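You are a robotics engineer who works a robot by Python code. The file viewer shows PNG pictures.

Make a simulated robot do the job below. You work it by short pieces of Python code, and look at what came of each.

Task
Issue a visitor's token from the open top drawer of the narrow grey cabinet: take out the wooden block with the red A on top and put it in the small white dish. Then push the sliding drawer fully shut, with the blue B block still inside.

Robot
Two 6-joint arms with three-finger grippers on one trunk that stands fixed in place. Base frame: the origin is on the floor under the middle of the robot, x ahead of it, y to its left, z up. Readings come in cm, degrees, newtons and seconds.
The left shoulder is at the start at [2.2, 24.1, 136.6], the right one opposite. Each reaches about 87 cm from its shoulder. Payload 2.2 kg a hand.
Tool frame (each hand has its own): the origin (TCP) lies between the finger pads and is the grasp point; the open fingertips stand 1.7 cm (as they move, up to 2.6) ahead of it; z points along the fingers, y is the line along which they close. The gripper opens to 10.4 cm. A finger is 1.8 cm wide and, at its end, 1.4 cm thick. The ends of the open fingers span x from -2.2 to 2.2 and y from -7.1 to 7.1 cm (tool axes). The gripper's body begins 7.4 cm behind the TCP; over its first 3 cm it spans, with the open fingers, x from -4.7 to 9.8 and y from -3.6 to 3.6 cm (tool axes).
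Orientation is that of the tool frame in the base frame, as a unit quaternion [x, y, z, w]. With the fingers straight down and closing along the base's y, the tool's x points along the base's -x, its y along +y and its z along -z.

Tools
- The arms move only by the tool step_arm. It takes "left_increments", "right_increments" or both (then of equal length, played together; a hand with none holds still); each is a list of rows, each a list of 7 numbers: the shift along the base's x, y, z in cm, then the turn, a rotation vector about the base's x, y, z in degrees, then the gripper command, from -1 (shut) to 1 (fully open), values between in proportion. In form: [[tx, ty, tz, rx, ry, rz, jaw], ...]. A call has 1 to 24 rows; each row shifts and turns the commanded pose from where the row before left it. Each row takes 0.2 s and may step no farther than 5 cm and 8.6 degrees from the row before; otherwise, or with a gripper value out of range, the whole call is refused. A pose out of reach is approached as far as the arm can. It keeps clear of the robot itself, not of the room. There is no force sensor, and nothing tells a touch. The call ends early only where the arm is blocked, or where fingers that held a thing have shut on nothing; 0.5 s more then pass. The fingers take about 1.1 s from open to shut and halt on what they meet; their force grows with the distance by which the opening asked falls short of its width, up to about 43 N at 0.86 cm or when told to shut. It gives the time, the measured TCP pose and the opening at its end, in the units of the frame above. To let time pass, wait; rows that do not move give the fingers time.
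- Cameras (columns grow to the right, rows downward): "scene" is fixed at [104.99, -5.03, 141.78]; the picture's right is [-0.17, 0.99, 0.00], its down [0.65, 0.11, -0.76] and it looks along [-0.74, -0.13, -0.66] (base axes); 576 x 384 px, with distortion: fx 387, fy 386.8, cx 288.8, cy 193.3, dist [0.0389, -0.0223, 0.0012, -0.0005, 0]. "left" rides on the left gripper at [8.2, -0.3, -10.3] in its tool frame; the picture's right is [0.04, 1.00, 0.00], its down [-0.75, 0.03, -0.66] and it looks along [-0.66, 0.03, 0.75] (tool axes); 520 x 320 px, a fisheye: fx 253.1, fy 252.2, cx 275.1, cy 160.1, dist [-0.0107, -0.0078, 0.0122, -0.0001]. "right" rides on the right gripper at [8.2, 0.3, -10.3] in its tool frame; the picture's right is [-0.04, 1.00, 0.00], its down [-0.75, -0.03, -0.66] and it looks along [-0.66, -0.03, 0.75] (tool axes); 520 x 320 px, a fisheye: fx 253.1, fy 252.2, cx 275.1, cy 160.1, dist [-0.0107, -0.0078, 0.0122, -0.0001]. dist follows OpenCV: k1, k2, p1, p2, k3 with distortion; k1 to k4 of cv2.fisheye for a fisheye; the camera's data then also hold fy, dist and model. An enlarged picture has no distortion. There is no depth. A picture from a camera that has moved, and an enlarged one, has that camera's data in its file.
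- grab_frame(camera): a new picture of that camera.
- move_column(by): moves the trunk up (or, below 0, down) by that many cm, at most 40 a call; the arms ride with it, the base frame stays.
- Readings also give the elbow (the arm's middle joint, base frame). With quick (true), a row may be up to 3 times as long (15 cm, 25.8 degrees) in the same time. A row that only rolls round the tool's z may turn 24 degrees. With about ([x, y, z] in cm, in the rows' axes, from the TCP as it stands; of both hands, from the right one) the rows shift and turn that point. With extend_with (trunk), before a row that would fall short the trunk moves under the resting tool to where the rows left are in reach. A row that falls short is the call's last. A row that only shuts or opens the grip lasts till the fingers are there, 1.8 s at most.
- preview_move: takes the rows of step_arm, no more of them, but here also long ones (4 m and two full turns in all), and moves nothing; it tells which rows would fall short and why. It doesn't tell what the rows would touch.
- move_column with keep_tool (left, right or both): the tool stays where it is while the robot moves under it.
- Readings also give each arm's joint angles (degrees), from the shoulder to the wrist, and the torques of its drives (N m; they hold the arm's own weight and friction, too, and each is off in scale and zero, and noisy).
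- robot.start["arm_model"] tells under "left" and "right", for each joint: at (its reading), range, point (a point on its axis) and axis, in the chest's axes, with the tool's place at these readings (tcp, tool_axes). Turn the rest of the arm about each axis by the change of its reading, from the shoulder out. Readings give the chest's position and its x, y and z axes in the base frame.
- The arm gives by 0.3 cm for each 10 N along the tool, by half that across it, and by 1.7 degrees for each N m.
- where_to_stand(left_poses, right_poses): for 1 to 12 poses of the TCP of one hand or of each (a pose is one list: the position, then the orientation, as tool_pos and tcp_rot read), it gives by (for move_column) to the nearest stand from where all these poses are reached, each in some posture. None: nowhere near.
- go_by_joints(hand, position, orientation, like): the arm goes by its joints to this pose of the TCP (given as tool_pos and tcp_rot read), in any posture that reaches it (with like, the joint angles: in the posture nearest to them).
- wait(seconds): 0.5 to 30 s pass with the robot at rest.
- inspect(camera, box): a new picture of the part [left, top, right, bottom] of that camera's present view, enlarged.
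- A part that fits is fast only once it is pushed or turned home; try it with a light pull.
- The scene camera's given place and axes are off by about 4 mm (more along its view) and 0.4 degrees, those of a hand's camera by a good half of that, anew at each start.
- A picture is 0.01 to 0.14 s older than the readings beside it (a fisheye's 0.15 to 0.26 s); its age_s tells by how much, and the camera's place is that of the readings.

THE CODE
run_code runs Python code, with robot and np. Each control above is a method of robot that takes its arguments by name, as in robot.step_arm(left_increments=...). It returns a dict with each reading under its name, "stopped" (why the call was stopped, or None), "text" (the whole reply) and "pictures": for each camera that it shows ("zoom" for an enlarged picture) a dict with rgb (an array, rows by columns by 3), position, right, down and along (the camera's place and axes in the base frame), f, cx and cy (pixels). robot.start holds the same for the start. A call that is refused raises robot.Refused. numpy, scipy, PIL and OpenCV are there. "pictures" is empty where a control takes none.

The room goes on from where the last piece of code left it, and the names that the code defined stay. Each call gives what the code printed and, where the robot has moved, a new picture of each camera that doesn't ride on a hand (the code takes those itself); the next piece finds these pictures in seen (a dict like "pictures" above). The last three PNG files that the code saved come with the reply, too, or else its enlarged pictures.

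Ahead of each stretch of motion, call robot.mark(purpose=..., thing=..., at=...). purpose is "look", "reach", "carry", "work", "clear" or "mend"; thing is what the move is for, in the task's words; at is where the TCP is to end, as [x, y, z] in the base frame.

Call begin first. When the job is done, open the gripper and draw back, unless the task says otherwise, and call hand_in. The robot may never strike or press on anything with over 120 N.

Request:
begin()

```text
The code runs in /workdir/runs/start0.
time: 0.0
left_tool_pos: [50.1, 24.07, 95.93]
left_tcp_rot: [0.0, 1.0, 0.0, 0.0]
left_width: 10.41
left_joint angles: [26.3, 0.0, 0.0, 88.4, 0.0, -114.2, 0.0]
left_joint torques: [17.16, -1.04, 1.67, 7.63, 0.04, -0.18, 0.04]
left_elbow: [20.04, 24.17, 106.8]
right_tool_pos: [14.57, -61.33, 80.52]
right_tcp_rot: [0.0, 1.0, 0.001, 0.0]
right_width: 10.39
right_joint angles: [-48.7, 70.3, 0.0, 86.0, 74.8, -39.6, -5.9]
right_joint torques: [1.4, 9.74, -0.13, 0.65, 0.1, -0.06, -0.01]
right_elbow: [-4.48, -56.07, 126.9]
trunk travel left (down, up): [-55.8, 18.4]
chest position: [0.28, -0.01, 136.57]
chest axes: [[1.0, -0.0002, -0.0092], [0.0002, 1.0, 0.0002], [0.0092, -0.0002, 1.0]]
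at 0 s; pictures: scene
```

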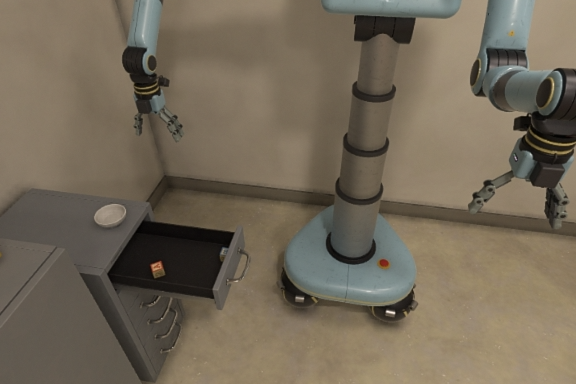

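```python
from PIL import Image
import json
print({k:(v if k not in('pictures',) else None) for k,v in robot.start.items()})
p=robot.start['pictures']['scene']
print({k:v for k,v in p.items() if k!='rgb'})
z1=robot.inspect(camera='scene',box=[70,180,270,330])
Image.fromarray(z1['pictures']['zoom']['rgb']).save('z1.png')
print({k:v for k,v in z1['pictures']['zoom'].items() if k!='rgb'}, z1['pictures']['zoom']['rgb'].shape)
r=robot.grab_frame(camera='right')
Image.fromarray(r['pictures']['right']['rgb']).resize((1040,640),Image.LANCZOS).save('r.png')
print({k:v for k,v in r['pictures']['right'].items() if k!='rgb'})
Image.fromarray(p['rgb']).resize((1152,768),Image.LANCZOS).save('s.png')
```

```text
{'stopped': None, 'text': 'time: 0.0\nleft_tool_pos: [50.1, 24.07, 95.93]\nleft_tcp_rot: [0.0, 1.0, 0.0, 0.0]\nleft_width: 10.41\nleft_joint angles: [26.3, 0.0, 0.0, 88.4, 0.0, -114.2, 0.0]\nleft_joint torques: [17.16, -1.04, 1.67, 7.63, 0.04, -0.18, 0.04]\nleft_elbow: [20.04, 24.17, 106.8]\nright_tool_pos: [14.57, -61.33, 80.52]\nright_tcp_rot: [0.0, 1.0, 0.001, 0.0]\nright_width: 10.39\nright_joint angles: [-48.7, 70.3, 0.0, 86.0, 74.8, -39.6, -5.9]\nright_joint torques: [1.4, 9.74, -0.13, 0.65, 0.1, -0.06, -0.01]\nright_elbow: [-4.48, -56.07, 126.9]\ntrunk travel left (down, up): [-55.8, 18.4]\nchest position: [0.28, -0.01, 136.57]\nchest axes: [[1.0, -0.0002, -0.0092], [0.0002, 1.0, 0.0002], [0.0092, -0.0002, 1.0]]', 'time': 0.0, 'left_tool_pos': [50.1, 24.07, 95.93], 'left_tcp_rot': [0.0, 1.0, 0.0, 0.0], 'left_width': 10.41, 'left_joint angles': [26.3, 0.0, 0.0, 88.4, 0.0, -114.2, 0.0], 'left_joint torques': [17.16, -1.04, 1.67, 7.63, 0.04, -0.18, 0.04], 'left_elbow': [20.04, 24.17, 106.8], 'right_tool_pos': [14.57, -61.33, 80.52], 'right_tcp_rot': [0.0, 1.0, 0.001, 0.0],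 'right_width': 10.39, 'right_joint angles': [-48.7, 70.3, 0.0, 86.0, 74.8, -39.6, -5.9], 'right_joint torques': [1.4, 9.74, -0.13, 0.65, 0.1, -0.06, -0.01], 'right_elbow': [-4.48, -56.07, 126.9], 'trunk travel left (down, up)': [-55.8, 18.4], 'chest position': [0.28, -0.01, 136.57], 'chest axes': [[1.0, -0.0002, -0.0092], [0.0002, 1.0, 0.0002], [0.0092, -0.0002, 1.0]], 'pictures': None, 'arm_model': {'left': {'at': [26.28, 0.0, 0.0, 88.41, -0.01, -114.19, -0.02], 'range': [[-66.0, 170.0], [-23.0, 147.0], [0.0, 0.0], [2.0, 144.0], [-164.0, 164.0], [-115.0, 115.0], [-172.0, 172.0]], 'point': [[1.97, 17.05, 0.02], [1.97, 24.14, 0.02], [6.53, 24.14, -9.21], [19.9, 24.14, -29.4], [30.38, 24.14, -27.93], [49.95, 24.14, -18.92], [50.0, 24.14, -24.42]], 'axis': [[0.0, -1.0, 0.0002], [0.8965, 0.0001, 0.443], [0.0, 0.0, 0.0], [0.0, -1.0, 0.0002], [-0.9084, -0.0001, -0.418], [0.0, -1.0, 0.0001], [-0.0092, 0.0001, 1.0]], 'slides': [False, False, False, False, False, False, False], 'tcp': [50.14, 24.14, -40.14], 'tool_axes': [[-1.0, 0.0003, -0.0092], [0.0003, 1.0, -0.0001], [0.0092, -0.0001, -1.0]]}, 'right': {'at': [-48.71, 70.31, 0.0, 86.02, 74.83, -39.61, -5.88], 'range': [[-66.0, 170.0], [-23.0, 147.0], [0.0, 0.0], [2.0, 144.0], [-164.0, 164.0], [-115.0, 115.0], [-172.0, 172.0]], 'point': [[1.97, -17.0, 0.03], [1.97, -24.09, 0.03], [-0.64, -33.79, -2.26], [-4.71, -56.41, -9.88], [0.88, -59.93, -18.15], [14.68, -61.34, -34.63], [14.73, -61.34, -40.13]], 'axis': [[0.0, -1.0, 0.0002], [-0.66, 0.0001, 0.7513], [0.0, 0.0, 0.0], [0.7073, -0.3368, 0.6215], [0.6408, -0.0656, -0.7649], [-0.1029, -0.9947, -0.0009], [0.0086, 0.0001, -1.0]], 'slides': [False, False, False, False, False, False, False], 'tcp': [14.87, -61.34, -55.84], 'tool_axes': [[-1.0, 0.0004, -0.0086], [0.0004, 1.0, 0.0001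], [0.0086, 0.0001, -1.0]]}}}
{'position': array([104.99,  -5.03, 141.78]), 'right': array([-0.1712,  0.9852,  0.    ]), 'down': array([ 0.6458,  0.1123, -0.7552]), 'along': array([-0.744 , -0.1293, -0.6555]), 'f': 387.0, 'cx': 288.8, 'cy': 193.3, 'fy': 386.8, 'dist': array([ 0.0389, -0.0223,  0.0012, -0.0005,  0.    ]), 'model': 'radial', 'age_s': 0.067}
{'position': array([104.99,  -5.03, 141.78]), 'right': array([-0.1712,  0.9852,  0.    ]), 'down': array([ 0.6458,  0.1123, -0.7552]), 'along': array([-0.744 , -0.1293, -0.6555]), 'f': 995.7, 'cx': 590.4, 'cy': 34.1, 'age_s': 0.067} (384, 576, 3)
{'position': array([  6.44, -61.02,  90.9 ]), 'right': array([4.020e-02, 9.992e-01, 3.000e-04]), 'down': array([ 0.7541, -0.0305,  0.656 ]), 'along': array([ 0.6555, -0.0263, -0.7547]), 'f': 253.1, 'cx': 275.1, 'cy': 160.1, 'fy': 252.2, 'dist': array([-0.0107, -0.0078,  0.0122, -0.0001]), 'model': 'fisheye', 'age_s': 0.228}
at 0 s; pictures: z1.png, r.png, s.png
```

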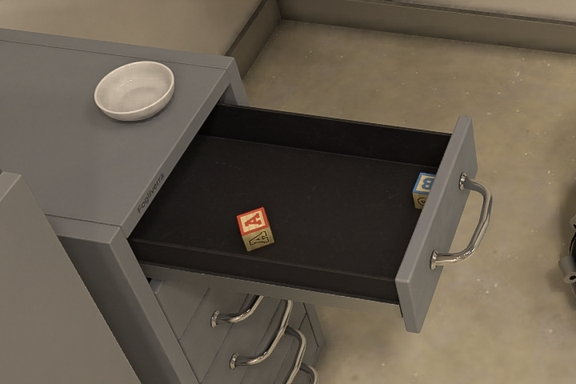

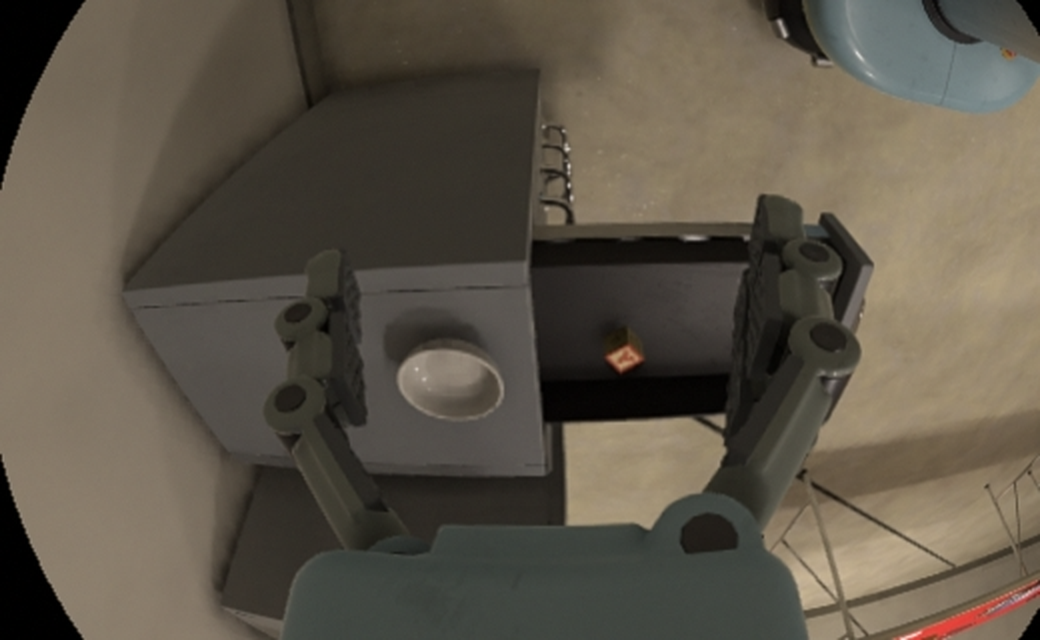

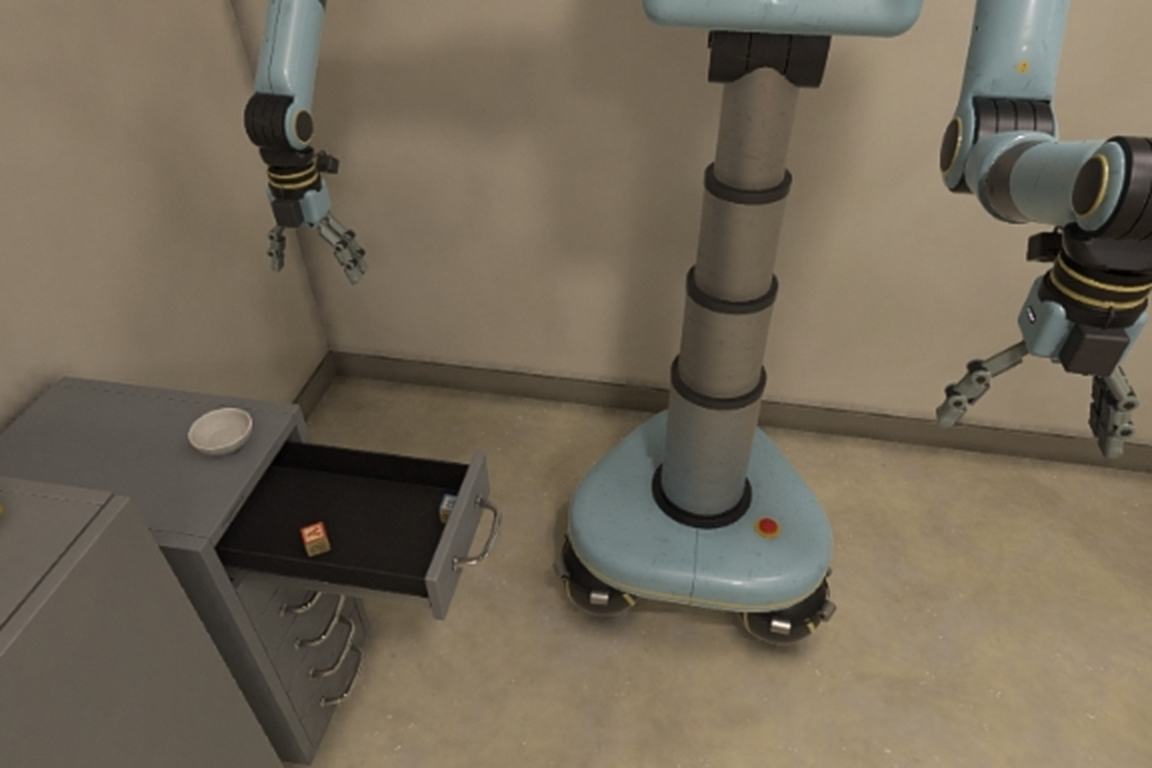

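```python
import cv2
from scipy.spatial.transform import Rotation as R
def ray(p,u,v):
    f=p['f'];fy=p.get('fy',f)
    K=np.array([[f,0,p['cx']],[0,fy,p['cy']],[0,0,1.]])
    pt=np.array([[[u,v]]],float)
    if p.get('model')=='fisheye': n=cv2.fisheye.undistortPoints(pt,K,np.array(p['dist'],float))[0,0]
    elif p.get('dist') is not None: n=cv2.undistortPoints(pt,K,np.array(p['dist'],float))[0,0]
    else: n=[(u-p['cx'])/f,(v-p['cy'])/fy]
    d=np.array(p['right'])*n[0]+np.array(p['down'])*n[1]+np.array(p['along'])
    return np.array(p['position'],float),d/np.linalg.norm(d)
def tri(*obs):
    A=np.zeros((3,3));b=np.zeros(3);rs=[ray(*o) for o in obs]
    for o,d in rs:
        M=np.eye(3)-np.outer(d,d);A+=M;b+=M@o
    X=np.linalg.solve(A,b)
    return X.round(2),[round(float(np.linalg.norm(np.cross(X-o,d))),2) for o,d in rs]
def onz(p,u,v,z):
    o,d=ray(p,u,v);return (o+d*(z-o[2])/d[2]).round(2)
def proj(p,X):
    X=np.atleast_2d(np.array(X,float))-p['position']
    c=np.stack([X@p['right'],X@p['down'],X@p['along']],1)
    f=p['f'];fy=p.get('fy',f)
    K=np.array([[f,0,p['cx']],[0,fy,p['cy']],[0,0,1.]])
    if p.get('model')=='fisheye': return cv2.fisheye.projectPoints(c[None],np.zeros(3),np.zeros(3),K,np.array(p['dist'],float))[0][0]
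    d=np.array(p['dist'],float) if p.get('dist') is not None else np.zeros(5)
    return cv2.projectPoints(c,np.zeros(3),np.zeros(3),K,d)[0][:,0]
def zoom(cam,box,name,s=2,gamma=1.0):
    z=robot.inspect(camera=cam,box=box)['pictures']['zoom']
    im=z['rgb']
    if gamma!=1: im=((im/255.)**gamma*255).astype(np.uint8)
    Image.fromarray(im).resize((im.shape[1]*s,im.shape[0]*s),Image.BICUBIC).save(name)
    print(name,im.shape,z['f'],z['cx'],z['cy'],z['along'])
    return z
S0=p; R0=r['pictures']['right']; Z1=z1['pictures']['zoom']
ZA=zoom('scene',[120,245,192,293],'za.png')
ZRA=zoom('right',[270,150,354,202],'zra.png')
ZR=zoom('right',[180,85,440,245],'zr.png',gamma=0.7)
```

```text
za.png (384, 576, 3) 3101.8 1344.5 -410.4 [-0.744  -0.1293 -0.6555]
zra.png (520, 520, 3) 1503.3 30.1 160.2 [ 0.6555 -0.0263 -0.7547]
zr.png (520, 520, 3) 426.0 175.7 248.6 [ 0.6555 -0.0263 -0.7547]
at 0 s; pictures: za.png, zra.png, zr.png
```

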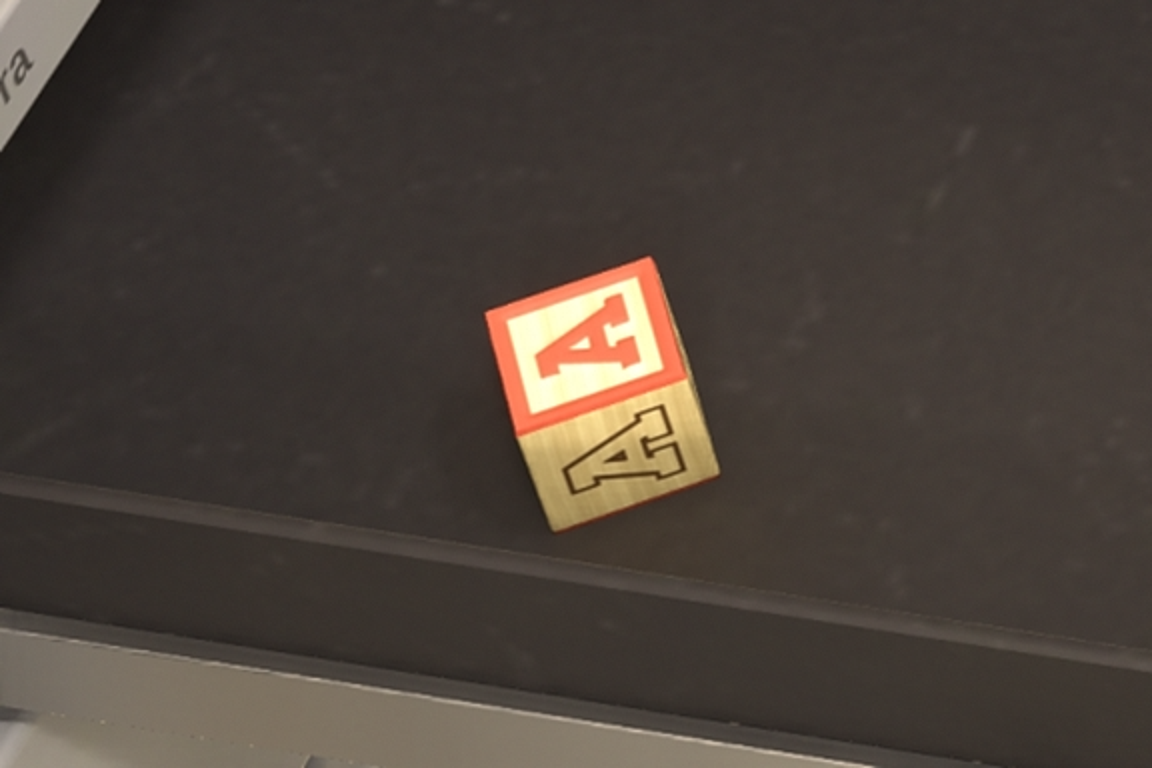

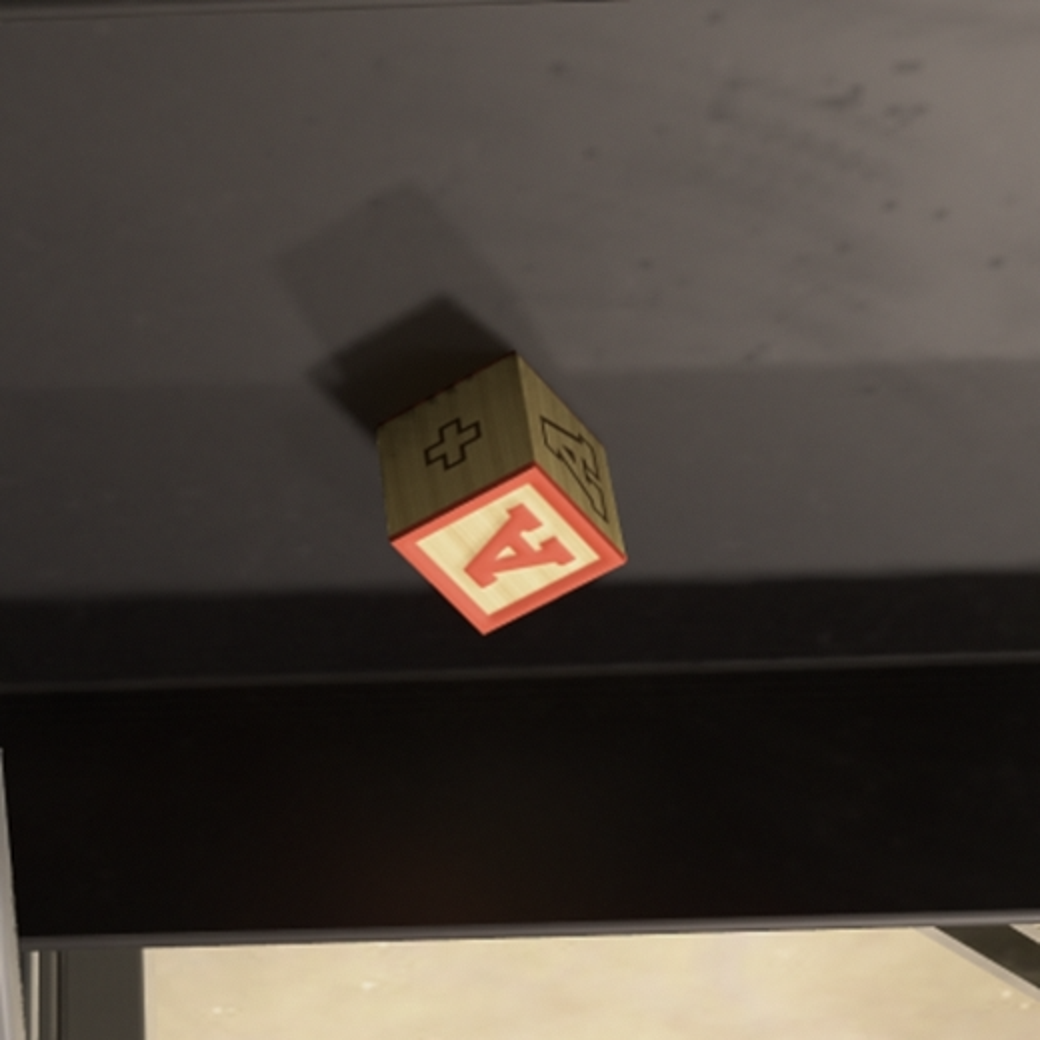

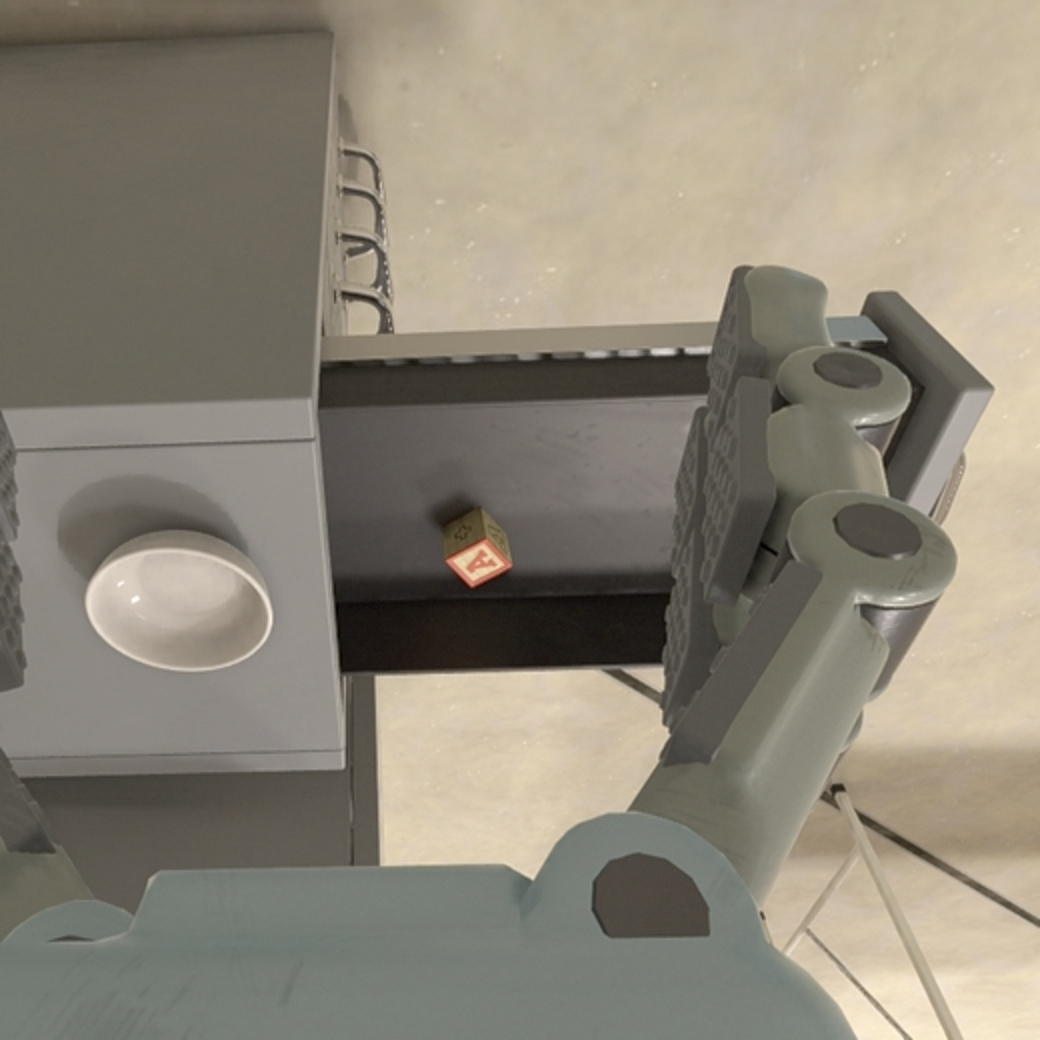

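```python
def h(z,u,v,s=2): return (z,(u+0.5)/s-0.5,(v+0.5)/s-0.5)
cs=[]
for s_,r_ in [((486,313),(390,541)),((651,257),(534,463)),((688,378),(627,560)),((518,436),(484,634))]:
    X,e=tri(h(ZA,*s_),h(ZRA,*r_));cs.append(X);print(X,e)
cs=np.array(cs);print(cs.mean(0),[np.linalg.norm(cs[i]-cs[(i+1)%4]) for i in range(4)],[np.degrees(np.arctan2(*(cs[(i+1)%4]-cs[i])[[1,0]])) for i in range(4)])
ZD=zoom('scene',[80,190,170,250],'zd.png')
ZF=zoom('scene',[150,220,294,316],'zf.png')
ZC=zoom('scene',[50,195,200,295],'zc.png',gamma=0.7)
```

```text
[ 42.9  -56.25  54.45] [0.69, 0.69]
[ 41.21 -53.89  54.4 ] [0.69, 0.69]
[ 43.64 -52.14  54.36] [0.69, 0.69]
[ 45.33 -54.52  54.41] [0.68, 0.68]
[ 43.27  -54.2    54.405] [np.float64(2.903136235177397), np.float64(2.9948288765804296), np.float64(2.919417750168688), np.float64(2.983186216111892)] [np.float64(125.60651529931718), np.float64(35.760098179020886), np.float64(-54.62204718517768), np.float64(-144.5516374583819)]
zd.png (384, 576, 3) 2486.5 1331.6 21.5 [-0.744  -0.1293 -0.6555]
zf.png (384, 576, 3) 1553.5 554.5 -106.6 [-0.744  -0.1293 -0.6555]
zc.png (384, 576, 3) 1491.0 912.4 -5.9 [-0.744  -0.1293 -0.6555]
at 0 s; pictures: zd.png, zf.png, zc.png
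```

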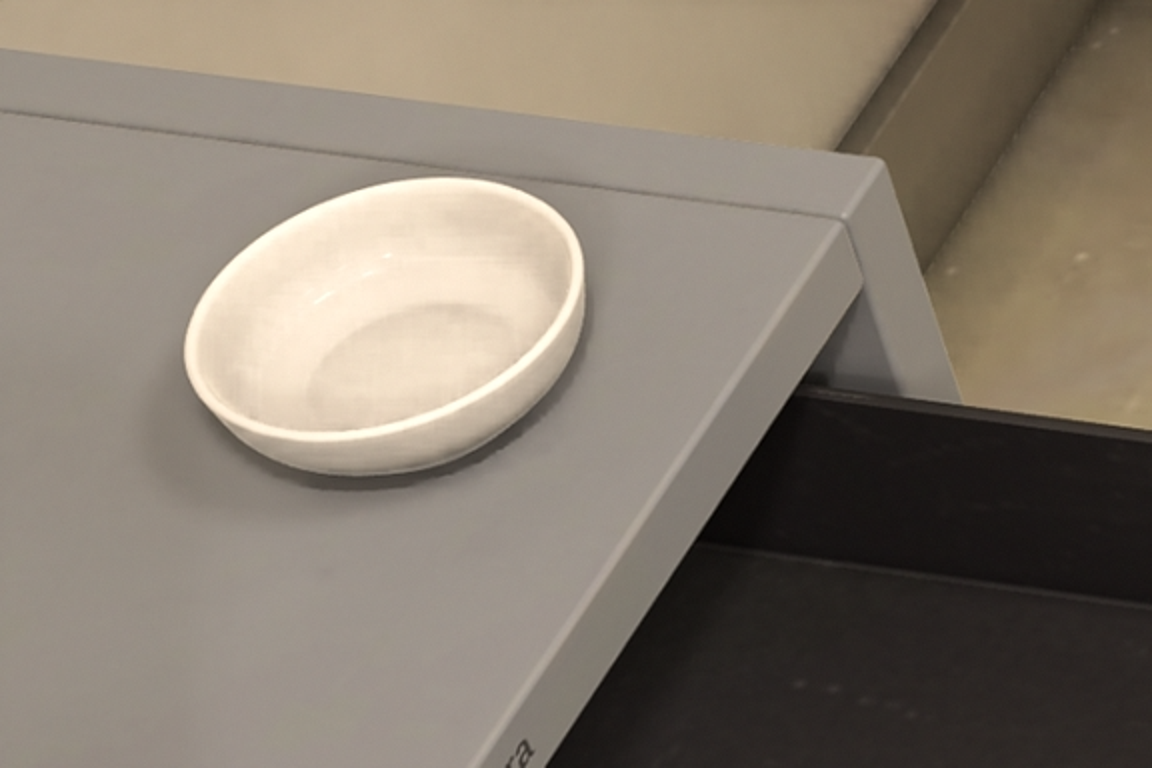

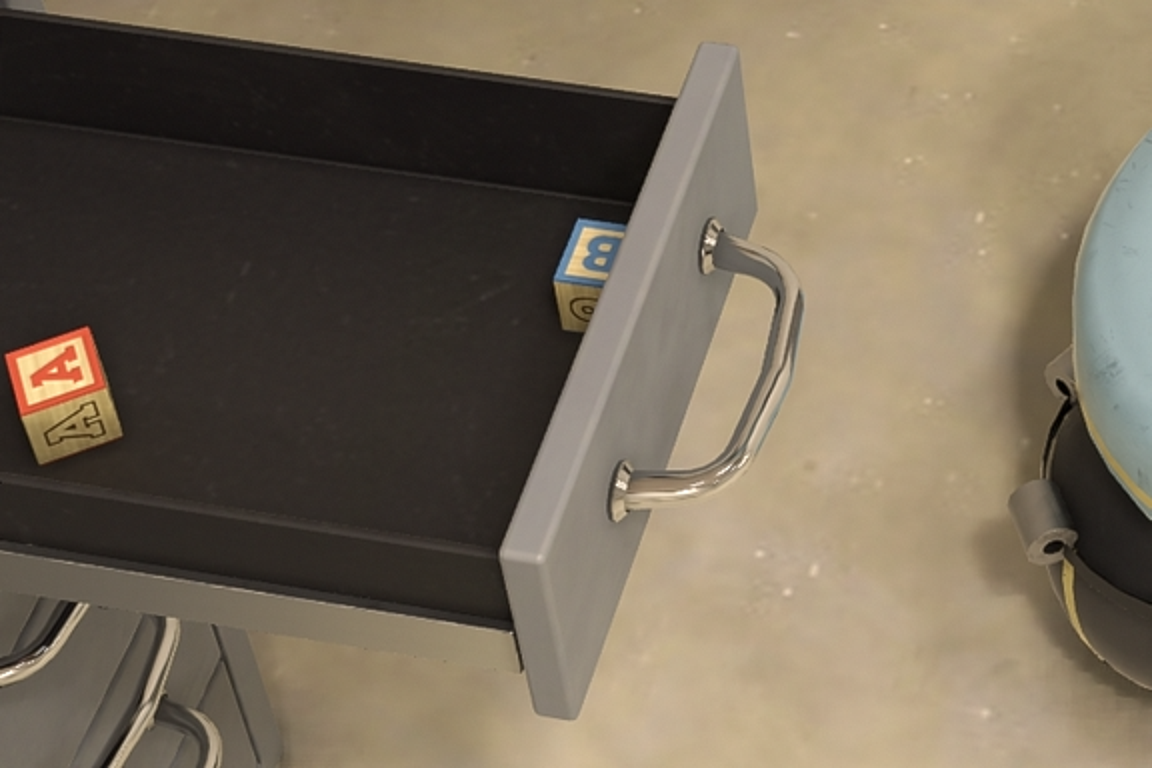

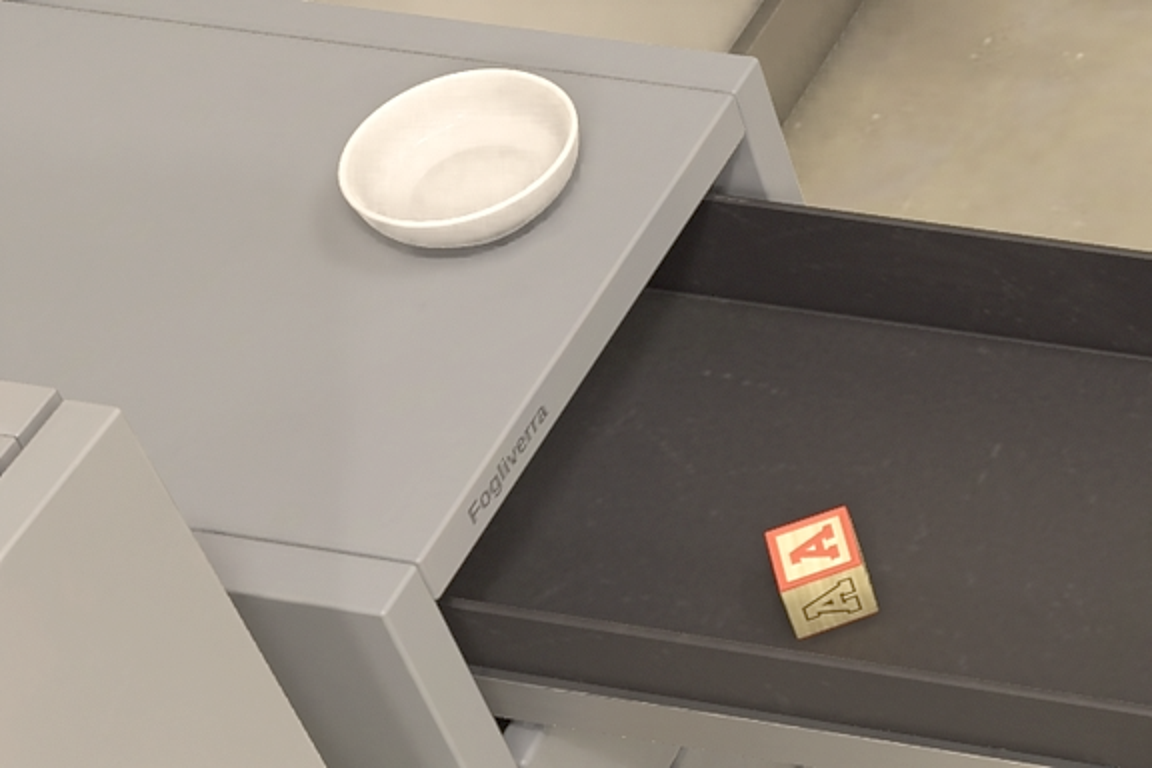

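```python
def triw(obs,w):
    A=np.zeros((3,3));b=np.zeros(3);rs=[ray(*o) for o in obs]
    for (o,d),ww in zip(rs,w):
        M=(np.eye(3)-np.outer(d,d))*ww;A+=M;b+=M@o
    X=np.linalg.solve(A,b)
    return X.round(2),[round(float(np.linalg.norm(np.cross(X-o,d))),2) for o,d in rs]
W=[1,6]
for n,zs,s_,r_ in [('cab c0',ZC,(755,58),(311,399)),('seam0',ZC,(737,95),(315,439)),('seam1',ZC,(417,565),(343,750)),('cab c1',ZC,(385,614),(344,769)),
  ('front in',ZF,(701,43),(962,391)),('front out',ZF,(736,45),(993,388)),('front bot',ZF,(757,212),(893,292)),('dish',ZD,(385,309),(179,608))]:
    print(n,triw([h(zs,*s_),h(ZR,*r_)],W))
for s_,r_ in [((486,313),(390,541)),((651,257),(534,463)),((688,378),(627,560)),((518,436),(484,634))]:
    print(triw([h(ZA,*s_),h(ZRA,*r_)],W))
ZRD=zoom('right',[190,155,260,225],'zrd.png')
L0=robot.grab_frame(camera='left')['pictures']['left']
Image.fromarray(L0['rgb']).resize((1040,640),Image.LANCZOS).save('l.png')
```

```text
cab c0 (array([ 25.98, -63.28,  62.07]), [1.24, 0.21])
seam0 (array([ 28.04, -63.25,  62.01]), [1.38, 0.23])
seam1 (array([ 51.41, -63.22,  62.1 ]), [1.04, 0.17])
cab c1 (array([ 53.45, -63.24,  62.13]), [1.09, 0.18])
front in (array([ 28.8 , -34.5 ,  59.09]), [1.02, 0.17])
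front out (array([ 28.7 , -33.18,  59.09]), [1.02, 0.17])
front bot (array([ 28.77, -33.18,  49.89]), [1.12, 0.19])
dish (array([ 35.08, -69.83,  65.02]), [1.11, 0.19])
(array([ 43.08, -56.69,  54.57]), [1.19, 0.2])
(array([ 41.4 , -54.33,  54.5 ]), [1.19, 0.2])
(array([ 43.83, -52.58,  54.46]), [1.18, 0.2])
(array([ 45.51, -54.96,  54.53]), [1.17, 0.2])
zrd.png (520, 520, 3) 1739.2 623.8 39.2 [ 0.6555 -0.0263 -0.7547]
at 0 s; pictures: zrd.png, l.png
```

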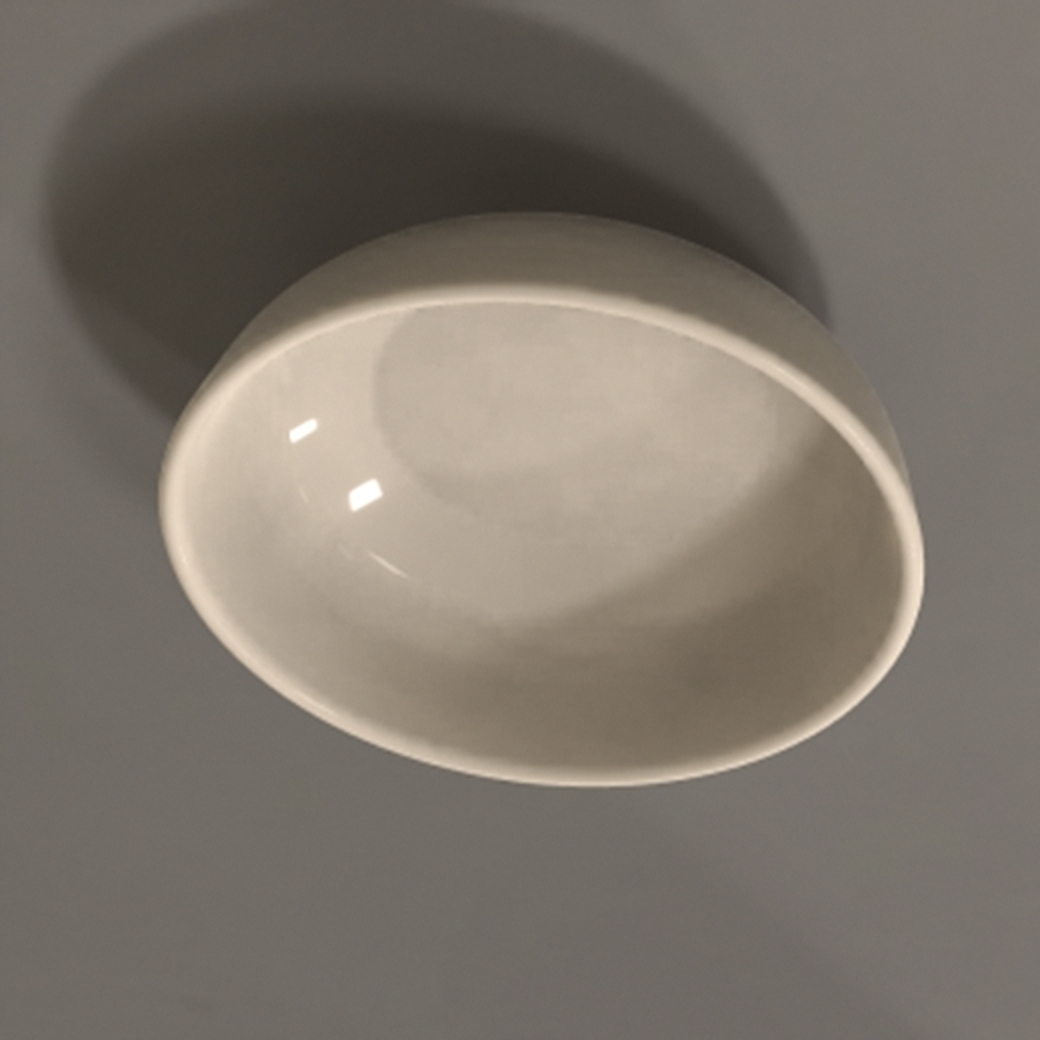

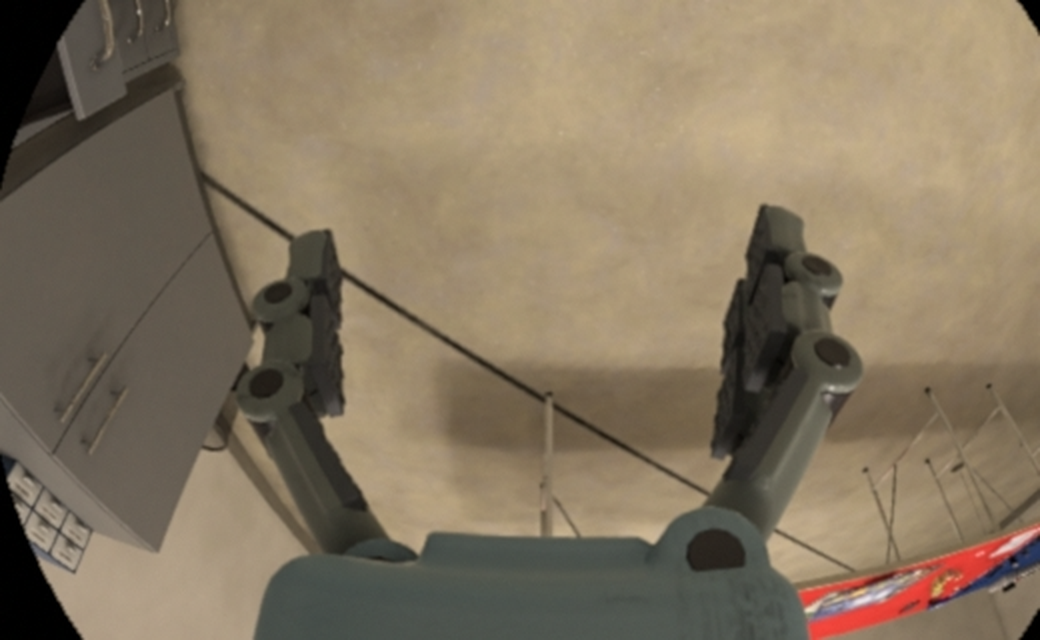

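```python
ZG=zoom('scene',[105,45,205,150],'zg.png')
ZGL=zoom('scene',[456,100,576,235],'zgl.png')
# drawer walls
print('far wall top', [onz(*h(ZA,u,v),z) for u,v in [(0,478),(1152,652)] for z in (56.5,57.5)])
print('far wall top hand', [onz(*h(ZRA,u,v),z) for u,v in [(100,936),(1000,912)] for z in (56.5,57.5)])
print('near wall top', [onz(*h(ZF,u,v),z) for u,v in [(0,12),(676,103)] for z in (56.5,57.5)])
print('near wall top hand', [onz(*h(ZR,u,v),z) for u,v in [(330,413),(700,400)] for z in (56.5,57.5)])
print('front far corners',onz(*h(ZF,500,555),59.0),onz(*h(ZF,543,561),59.0),onz(*h(ZF,701,43),59.0),onz(*h(ZF,736,45),59.0))
def ony(p,u,v,y):
    o,d=ray(p,u,v);return (o+d*(y-o[1])/d[1]).round(2)
print('handle feet',ony(*h(ZF,706,246),-32.3),ony(*h(ZF,617,491),-32.3))
for z in (54,54.5,55): print('handle bar',[onz(*h(ZF,u,v),z) for u,v in [(790,310),(778,370),(745,445)]])
print('tall cab corner',[ony(*h(ZC,118,408),y) for y in (-58,-60,-62)], 'hand',[onz(*h(ZR,380,860),z) for z in (50,55,60,65)], onz(*h(ZR,379,676),0))
def Q(yaw,tilt=0,axis='x'):
    return (R.from_euler(axis,tilt,degrees=True)*R.from_euler('z',yaw,degrees=True)*R.from_quat([0,1,0,0]))
for yaw in (35.6,-54.4):
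    poses=[[43.45,-54.64,53.6,*Q(yaw).as_quat()],[43.45,-54.64,72,*Q(yaw).as_quat()],[35,-69.8,65,*Q(yaw).as_quat()],[40,-24,55,*Q(0,-30).as_quat()],[40,-58,55,*Q(0,-30).as_quat()]]
    print(robot.where_to_stand(right_poses=[[float(x) for x in q] for q in poses])['text'])
```

```text
zg.png (384, 576, 3) 1422.5 775.8 542.3 [-0.744  -0.1293 -0.6555]
zgl.png (384, 576, 3) 1108.1 -249.9 265.5 [-0.744  -0.1293 -0.6555]
far wall top [array([ 48.95, -60.89,  56.5 ]), array([ 49.61, -60.24,  57.5 ]), array([ 48.97, -40.46,  56.5 ]), array([ 49.63, -40.05,  57.5 ])]
far wall top hand [array([ 51.36, -62.1 ,  56.5 ]), array([ 50.06, -62.07,  57.5 ]), array([ 51.32, -45.63,  56.5 ]), array([ 50.02, -46.08,  57.5 ])]
near wall top [array([ 28.59, -61.83,  56.5 ]), array([ 29.49, -61.17,  57.5 ]), array([ 28.76, -34.77,  56.5 ]), array([ 29.66, -34.42,  57.5 ])]
near wall top hand [array([ 30.75, -63.07,  56.5 ]), array([ 30.05, -63.01,  57.5 ]), array([ 30.71, -45.04,  56.5 ]), array([ 30.  , -45.51,  57.5 ])]
front far corners [ 50.84 -34.01  59.  ] [ 50.82 -32.6   59.  ] [ 27.9  -33.82  59.  ] [ 27.78 -32.51  59.  ]
handle feet [ 34.01 -32.3   54.87] [ 45.15 -32.3   55.1 ]
handle bar [array([ 35.7 , -28.78,  54.  ]), array([ 38.41, -28.52,  54.  ]), array([ 41.77, -28.83,  54.  ])]
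handle bar [array([ 36.09, -28.64,  54.5 ]), array([ 38.79, -28.39,  54.5 ]), array([ 42.13, -28.7 ,  54.5 ])]
handle bar [array([ 36.49, -28.51,  55.  ]), array([ 39.17, -28.26,  55.  ]), array([ 42.49, -28.56,  55.  ])]
tall cab corner [array([ 61.59, -58.  ,  82.23]), array([ 59.95, -60.  ,  79.99]), array([ 58.31, -62.  ,  77.74])] hand [array([ 90.48, -61.56,  50.  ]), array([ 80.2, -61.5,  55. ]), array([ 69.93, -61.43,  60.  ]), array([ 59.66, -61.36,  65.  ])] [126.37 -61.15   0.  ]
by: None
by: None
at 0 s; pictures: scene, zg.png, zgl.png
```

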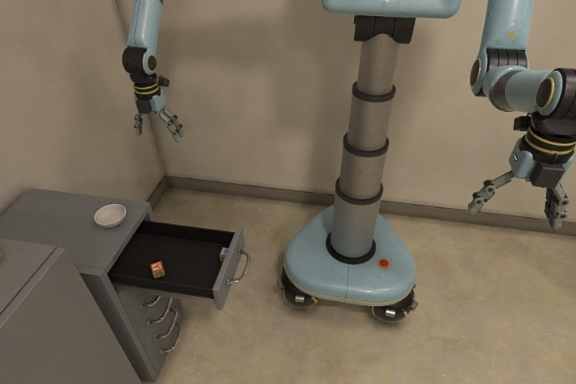

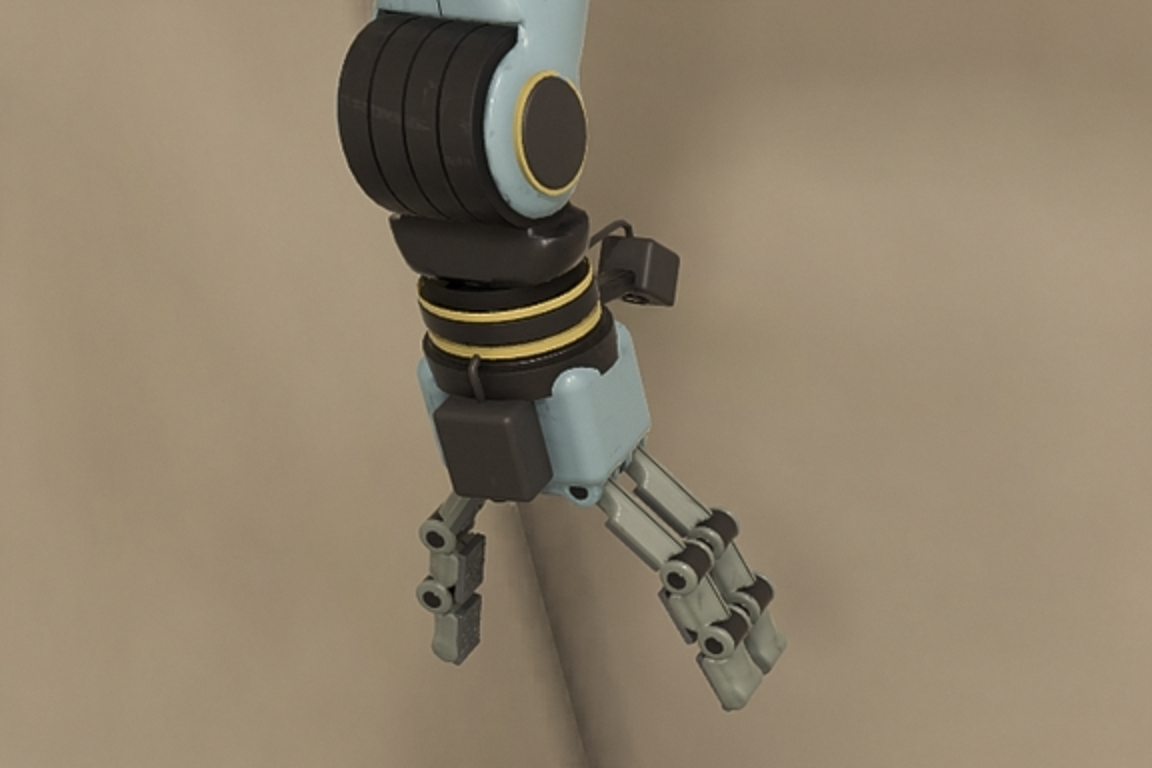

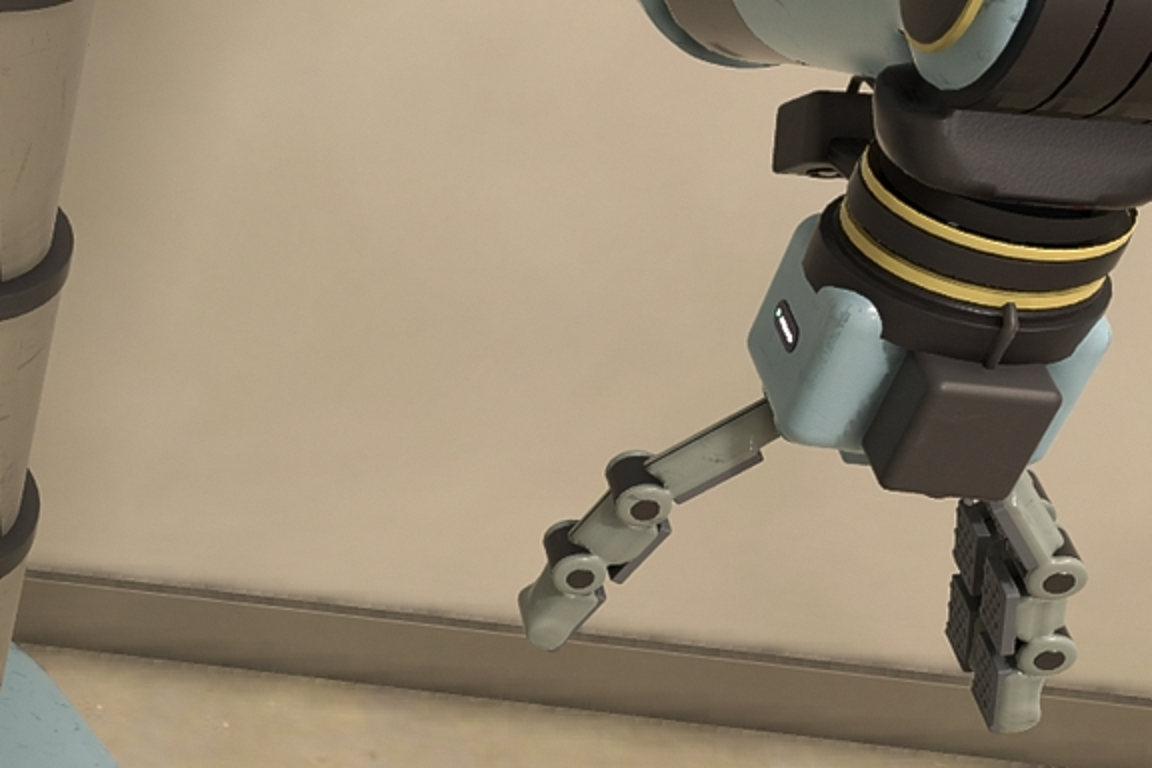

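```python
from scipy.optimize import least_squares
M=robot.start['arm_model']['right']
at=np.array(M['at']);PT=np.array(M['point']);AX=np.array(M['axis']);RG=np.array(M['range'])
CH=np.array(robot.start['chest axes']).T; CP=np.array(robot.start['chest position'])
def fk(q,dz=0):
    Rm=np.eye(3);t=np.zeros(3);pts=[]
    for i in range(7):
        pts.append(Rm@PT[i]+t)
        if i==2: continue
        Ri=R.from_rotvec(AX[i]/np.linalg.norm(AX[i])*np.radians(q[i]-at[i])).as_matrix()
        t=Rm@(PT[i]-Ri@PT[i])+t;Rm=Rm@Ri
    c=CP+[0,0,dz]
    return CH@(Rm@np.array(M['tcp'])+t)+c, CH@Rm@np.array(M['tool_axes']).T,[CH@x+c for x in pts]
idx=[0,1,3,4,5,6]
def ik(pos,rot,dz,q0):
    def f(x):
        q=np.zeros(7);q[idx]=x
        P,Rm,_=fk(q,dz)
        return np.r_[P-pos,20*(R.from_matrix(Rm)*rot.inv()).as_rotvec()]
    s=least_squares(f,np.clip(np.array(q0)[idx],RG[idx,0]+.1,RG[idx,1]-.1),bounds=(RG[idx,0],RG[idx,1]))
    q=np.zeros(7);q[idx]=s.x
    return q,np.linalg.norm(s.fun)
print(fk(at)[0])
tests={'grasp':([43.45,-54.64,53.6],Q(35.6)),'lift':([42,-56,71],Q(35.6)),'over':([35,-69.8,71],Q(35.6)),'dish':([35,-69.8,65],Q(35.6)),
 'pre0':([40,-24,55],Q(0)),'end0':([40,-58,55],Q(0)),'pre30':([40,-24,55],Q(0,-30)),'end30':([40,-58,55],Q(0,-30)),'above':([40,-26,66],Q(0,-20))}
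for dz in (-22,-26,-30,-34):
    print('dz',dz)
    for n,(P,r_) in tests.items():
        q,e=ik(np.array(P),r_,dz,[20,20,0,60,20,-60,0])
        print('  ',n,q.round(0),round(e,2),fk(q,dz)[2][3].round(0))
for n,(P,r_) in tests.items():
    print(n,robot.where_to_stand(right_poses=[[float(x) for x in [*P,*r_.as_quat()]]])['text'])
```

```text
[ 14.624004 -61.341806  80.580928]
dz -22
   grasp [ 28.  29.   0.  34.  28. -67. -62.] 0.0 [ 19. -41.  89.]
   lift [ 15.  45.   0.  76.  44. -94. -45.] 0.0 [ 11. -49.  92.]
   over [ 10.  59.   0.  59.  58. -83. -62.] 0.0 [  8. -54.  98.]
   dish [ 16.  52.   0.  47.  51. -78. -69.] 0.0 [ 11. -51.  95.]
   pre0 [  6.  -0.   0.  82.  -0. -87.   0.] 0.0 [  8. -24.  81.]
   end0 [ 20.  35.   0.  43.  35. -71. -26.] 0.0 [ 15. -44.  89.]
   pre30 [  8. -13.   0.  72. -43. -83.   9.] 0.0 [  9. -16.  82.]
   end30 [ 12.  26.   0.  59.  -5. -69.  -3.] 0.0 [ 12. -39.  85.]
   above [   6.   -9.    0.   99.  -30. -103.   -6.] 0.0 [  9. -18.  81.]
dz -26
   grasp [ 22.  32.   0.  49.  31. -77. -57.] 0.0 [ 16. -42.  85.]
   lift [ 15.  49.   0.  81.  48. -99. -42.] 0.0 [ 11. -50.  90.]
   over [  8.  64.   0.  64.  64. -86. -59.] 0.0 [  7. -55.  96.]
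   dish [ 12.  56.   0.  55.  56. -82. -64.] 0.0 [  9. -53.  93.]
   pre0 [  5.  -0.   0.  90.  -0. -95.  -0.] 0.0 [  8. -24.  77.]
   end0 [ 16.  38.   0.  55.  38. -78. -21.] 0.0 [ 12. -45.  85.]
   pre30 [  6. -15.   0.  81. -45. -89.   3.] 0.0 [  9. -15.  78.]
   end30 [  9.  29.   0.  69.  -2. -77.  -4.] 0.0 [ 10. -41.  81.]
   above [   7.  -10.    0.  104.  -32. -109.  -10.] 0.0 [  9. -18.  77.]
dz -30
   grasp [ 19.  35.   0.  60.  33. -83. -53.] 0.0 [ 14. -44.  81.]
   lift [  16.   52.    0.   85.   51. -103.  -40.] 0.0 [ 11. -51.  87.]
   over [  6.  69.   0.  68.  69. -87. -56.] 0.0 [  6. -56.  95.]
   dish [  9.  61.   0.  62.  61. -84. -60.] 0.0 [  8. -54.  91.]
   pre0 [   6.   -0.    0.   97.   -0. -102.   -0.] 0.0 [  8. -24.  73.]
   end0 [ 13.  42.   0.  64.  41. -83. -17.] 0.0 [ 11. -47.  82.]
   pre30 [  6. -16.   0.  89. -46. -94.  -2.] 0.0 [  8. -14.  74.]
   end30 [  8.  32.   0.  77.   1. -83.  -4.] 0.0 [  9. -42.  78.]
   above [  10.  -12.    0.  109.  -35. -114.  -14.] 0.0 [ 11. -17.  74.]
dz -34
   grasp [ 18.  38.   0.  67.  36. -89. -49.] 0.0 [ 13. -45.  78.]
   lift [  19.   55.    0.   87.   54. -107.  -38.] 0.0 [ 11. -52.  85.]
   over [  4.  75.   0.  71.  75. -88. -54.] 0.0 [  6. -57.  94.]
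   dish [  6.  67.   0.  66.  66. -86. -57.] 0.0 [  7. -56.  89.]
   pre0 [   7.   -0.    0.  103.   -0. -109.   -0.] 0.0 [  9. -24.  69.]
   end0 [ 11.  46.   0.  71.  45. -88. -13.] 0.0 [ 10. -49.  80.]
   pre30 [  6. -18.   0.  96. -49. -98.  -7.] 0.0 [  8. -13.  70.]
   end30 [  7.  35.   0.  84.   5. -90.  -4.] 0.0 [  8. -44.  75.]
   above [  10.  -15.    0.  114.  -42. -115.  -20.] 1.29 [ 11. -15.  70.]
grasp by: -40.0
lift by: -30.0
over by: -20.0
dish by: -30.0
pre0 by: -30.0
end0 by: -40.0
pre30 by: None
end30 by: -30.0
above by: -10.0
at 0 s; pictures: scene
```

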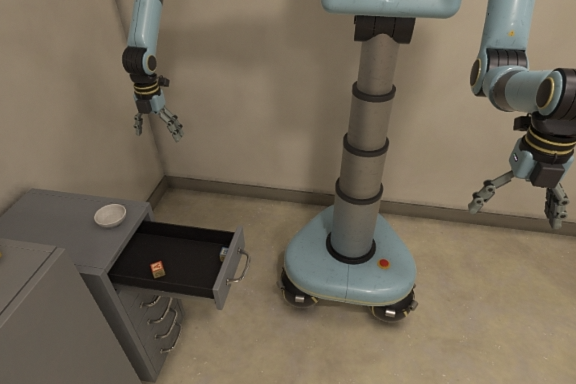

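```python
def circ(P):
    P=np.array(P)[:,:2];A=np.c_[2*P,np.ones(len(P))];s=np.linalg.lstsq(A,(P**2).sum(1),rcond=None)[0]
    r_=np.sqrt(s[2]+s[0]**2+s[1]**2);return s[:2].round(2),round(r_,2),np.std(np.linalg.norm(P-s[:2],axis=1)).round(3)
rim=[(169,500),(230,385),(350,316),(510,292),(700,330),(840,417),(914,560),(860,690),(740,756),(590,778),(420,752),(250,662)]
print('rim',circ([onz(*h(ZRD,u,v),65.0) for u,v in rim]))
fl=[(410,315),(380,355),(377,410),(400,460),(450,500),(520,528)]
for z in (62.3,62.6,62.9,63.2): print('floor',z,circ([onz(*h(ZRD,u,v),z) for u,v in fl]),[round(float(np.linalg.norm(onz(*h(ZRD,u,v),z)[:2]-[35.2,-69.95])),2) for u,v in fl])
rimS=[(191,355),(230,270),(330,202),(450,181),(540,205),(580,275),(540,350),(440,412),(320,437),(225,412)]
cS=circ([onz(*h(ZD,u,v),65.0) for u,v in rimS]);print('rimS',cS)
flS=[(308,400),(325,362),(380,320),(450,302),(500,313)]
for z in (62.3,62.6,62.9,63.2): print('floorS',z,[round(float(np.linalg.norm(onz(*h(ZD,u,v),z)[:2]-cS[0])),2) for u,v in flS])
for t in (-10,-15,-20):
    print(t,robot.where_to_stand(right_poses=[[float(x) for x in [40,-24.5,55,*Q(0,t).as_quat()]]])['text'])
def jaw(w): return float(np.clip(2*w/10.4-1,-1,1))
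def rows_from(Ps,Rs,Js):
    return [[*map(float,Ps[i]-Ps[i-1]),*map(float,(Rs[i]*Rs[i-1].inv()).as_rotvec(degrees=True)),float(Js[i])] for i in range(1,len(Ps))]
def ease(n):
    t=np.linspace(0,1,n+1);return t*t*(3-2*t)
def line(P0,R0_,P1,R1,n,j0,j1):
    s=ease(n);P0=np.array(P0,float);P1=np.array(P1,float);rv=(R1*R0_.inv()).as_rotvec()
    return rows_from([P0+(P1-P0)*k for k in s],[R.from_rotvec(rv*k)*R0_ for k in s],[j0+(j1-j0)*k for k in s])
def pose(o): return np.array(o['right_tool_pos']),R.from_quat(o['right_tcp_rot'])
rows=line(*pose(robot.start),[43.45,-54.64,89],Q(35.6),12,1,jaw(6.0))
print(np.round(rows,2))
print(robot.preview_move(right_increments=rows)['text'])
```

```text
rim (array([ 35.64, -70.05]), np.float64(4.09), np.float64(0.032))
floor 62.3 (array([ 36.16, -70.34]), np.float64(2.24), np.float64(0.011)) [2.03, 2.39, 2.75, 3.05, 3.21, 3.27]
floor 62.6 (array([ 35.85, -70.24]), np.float64(2.22), np.float64(0.01)) [2.05, 2.3, 2.55, 2.78, 2.89, 2.93]
floor 62.9 (array([ 35.54, -70.14]), np.float64(2.2), np.float64(0.01)) [2.11, 2.25, 2.38, 2.52, 2.57, 2.58]
floor 63.2 (array([ 35.22, -70.04]), np.float64(2.18), np.float64(0.01)) [2.23, 2.25, 2.25, 2.29, 2.26, 2.23]
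rimS (array([ 35.23, -68.48]), np.float64(4.08), np.float64(0.037))
floorS 62.3 [2.5, 2.7, 2.9, 2.91, 2.69]
floorS 62.6 [2.35, 2.42, 2.53, 2.59, 2.48]
floorS 62.9 [2.26, 2.16, 2.17, 2.28, 2.31]
floorS 63.2 [2.22, 1.93, 1.8, 1.97, 2.18]
-10 by: -30.0
-15 by: -20.0
-20 by: None
[[ 0.57  0.13  0.17 -0.   -0.    0.7   0.98]
 [ 1.57  0.36  0.46 -0.01 -0.    1.94  0.94]
 [ 2.37  0.55  0.7  -0.01 -0.    2.93  0.87]
 [ 2.97  0.69  0.87 -0.01 -0.    3.67  0.78]
 [ 3.38  0.78  0.99 -0.01 -0.    4.16  0.68]
 [ 3.58  0.83  1.05 -0.01 -0.    4.41  0.58]
 [ 3.58  0.83  1.05 -0.01 -0.    4.41  0.47]
 [ 3.38  0.78  0.99 -0.01 -0.    4.16  0.37]
 [ 2.97  0.69  0.87 -0.01 -0.    3.67  0.29]
 [ 2.37  0.55  0.7  -0.01 -0.    2.93  0.22]
 [ 1.57  0.36  0.46 -0.01 -0.    1.94  0.17]
 [ 0.57  0.13  0.17 -0.   -0.    0.7   0.15]]
every row is in reach
at 0 s; pictures: scene
```

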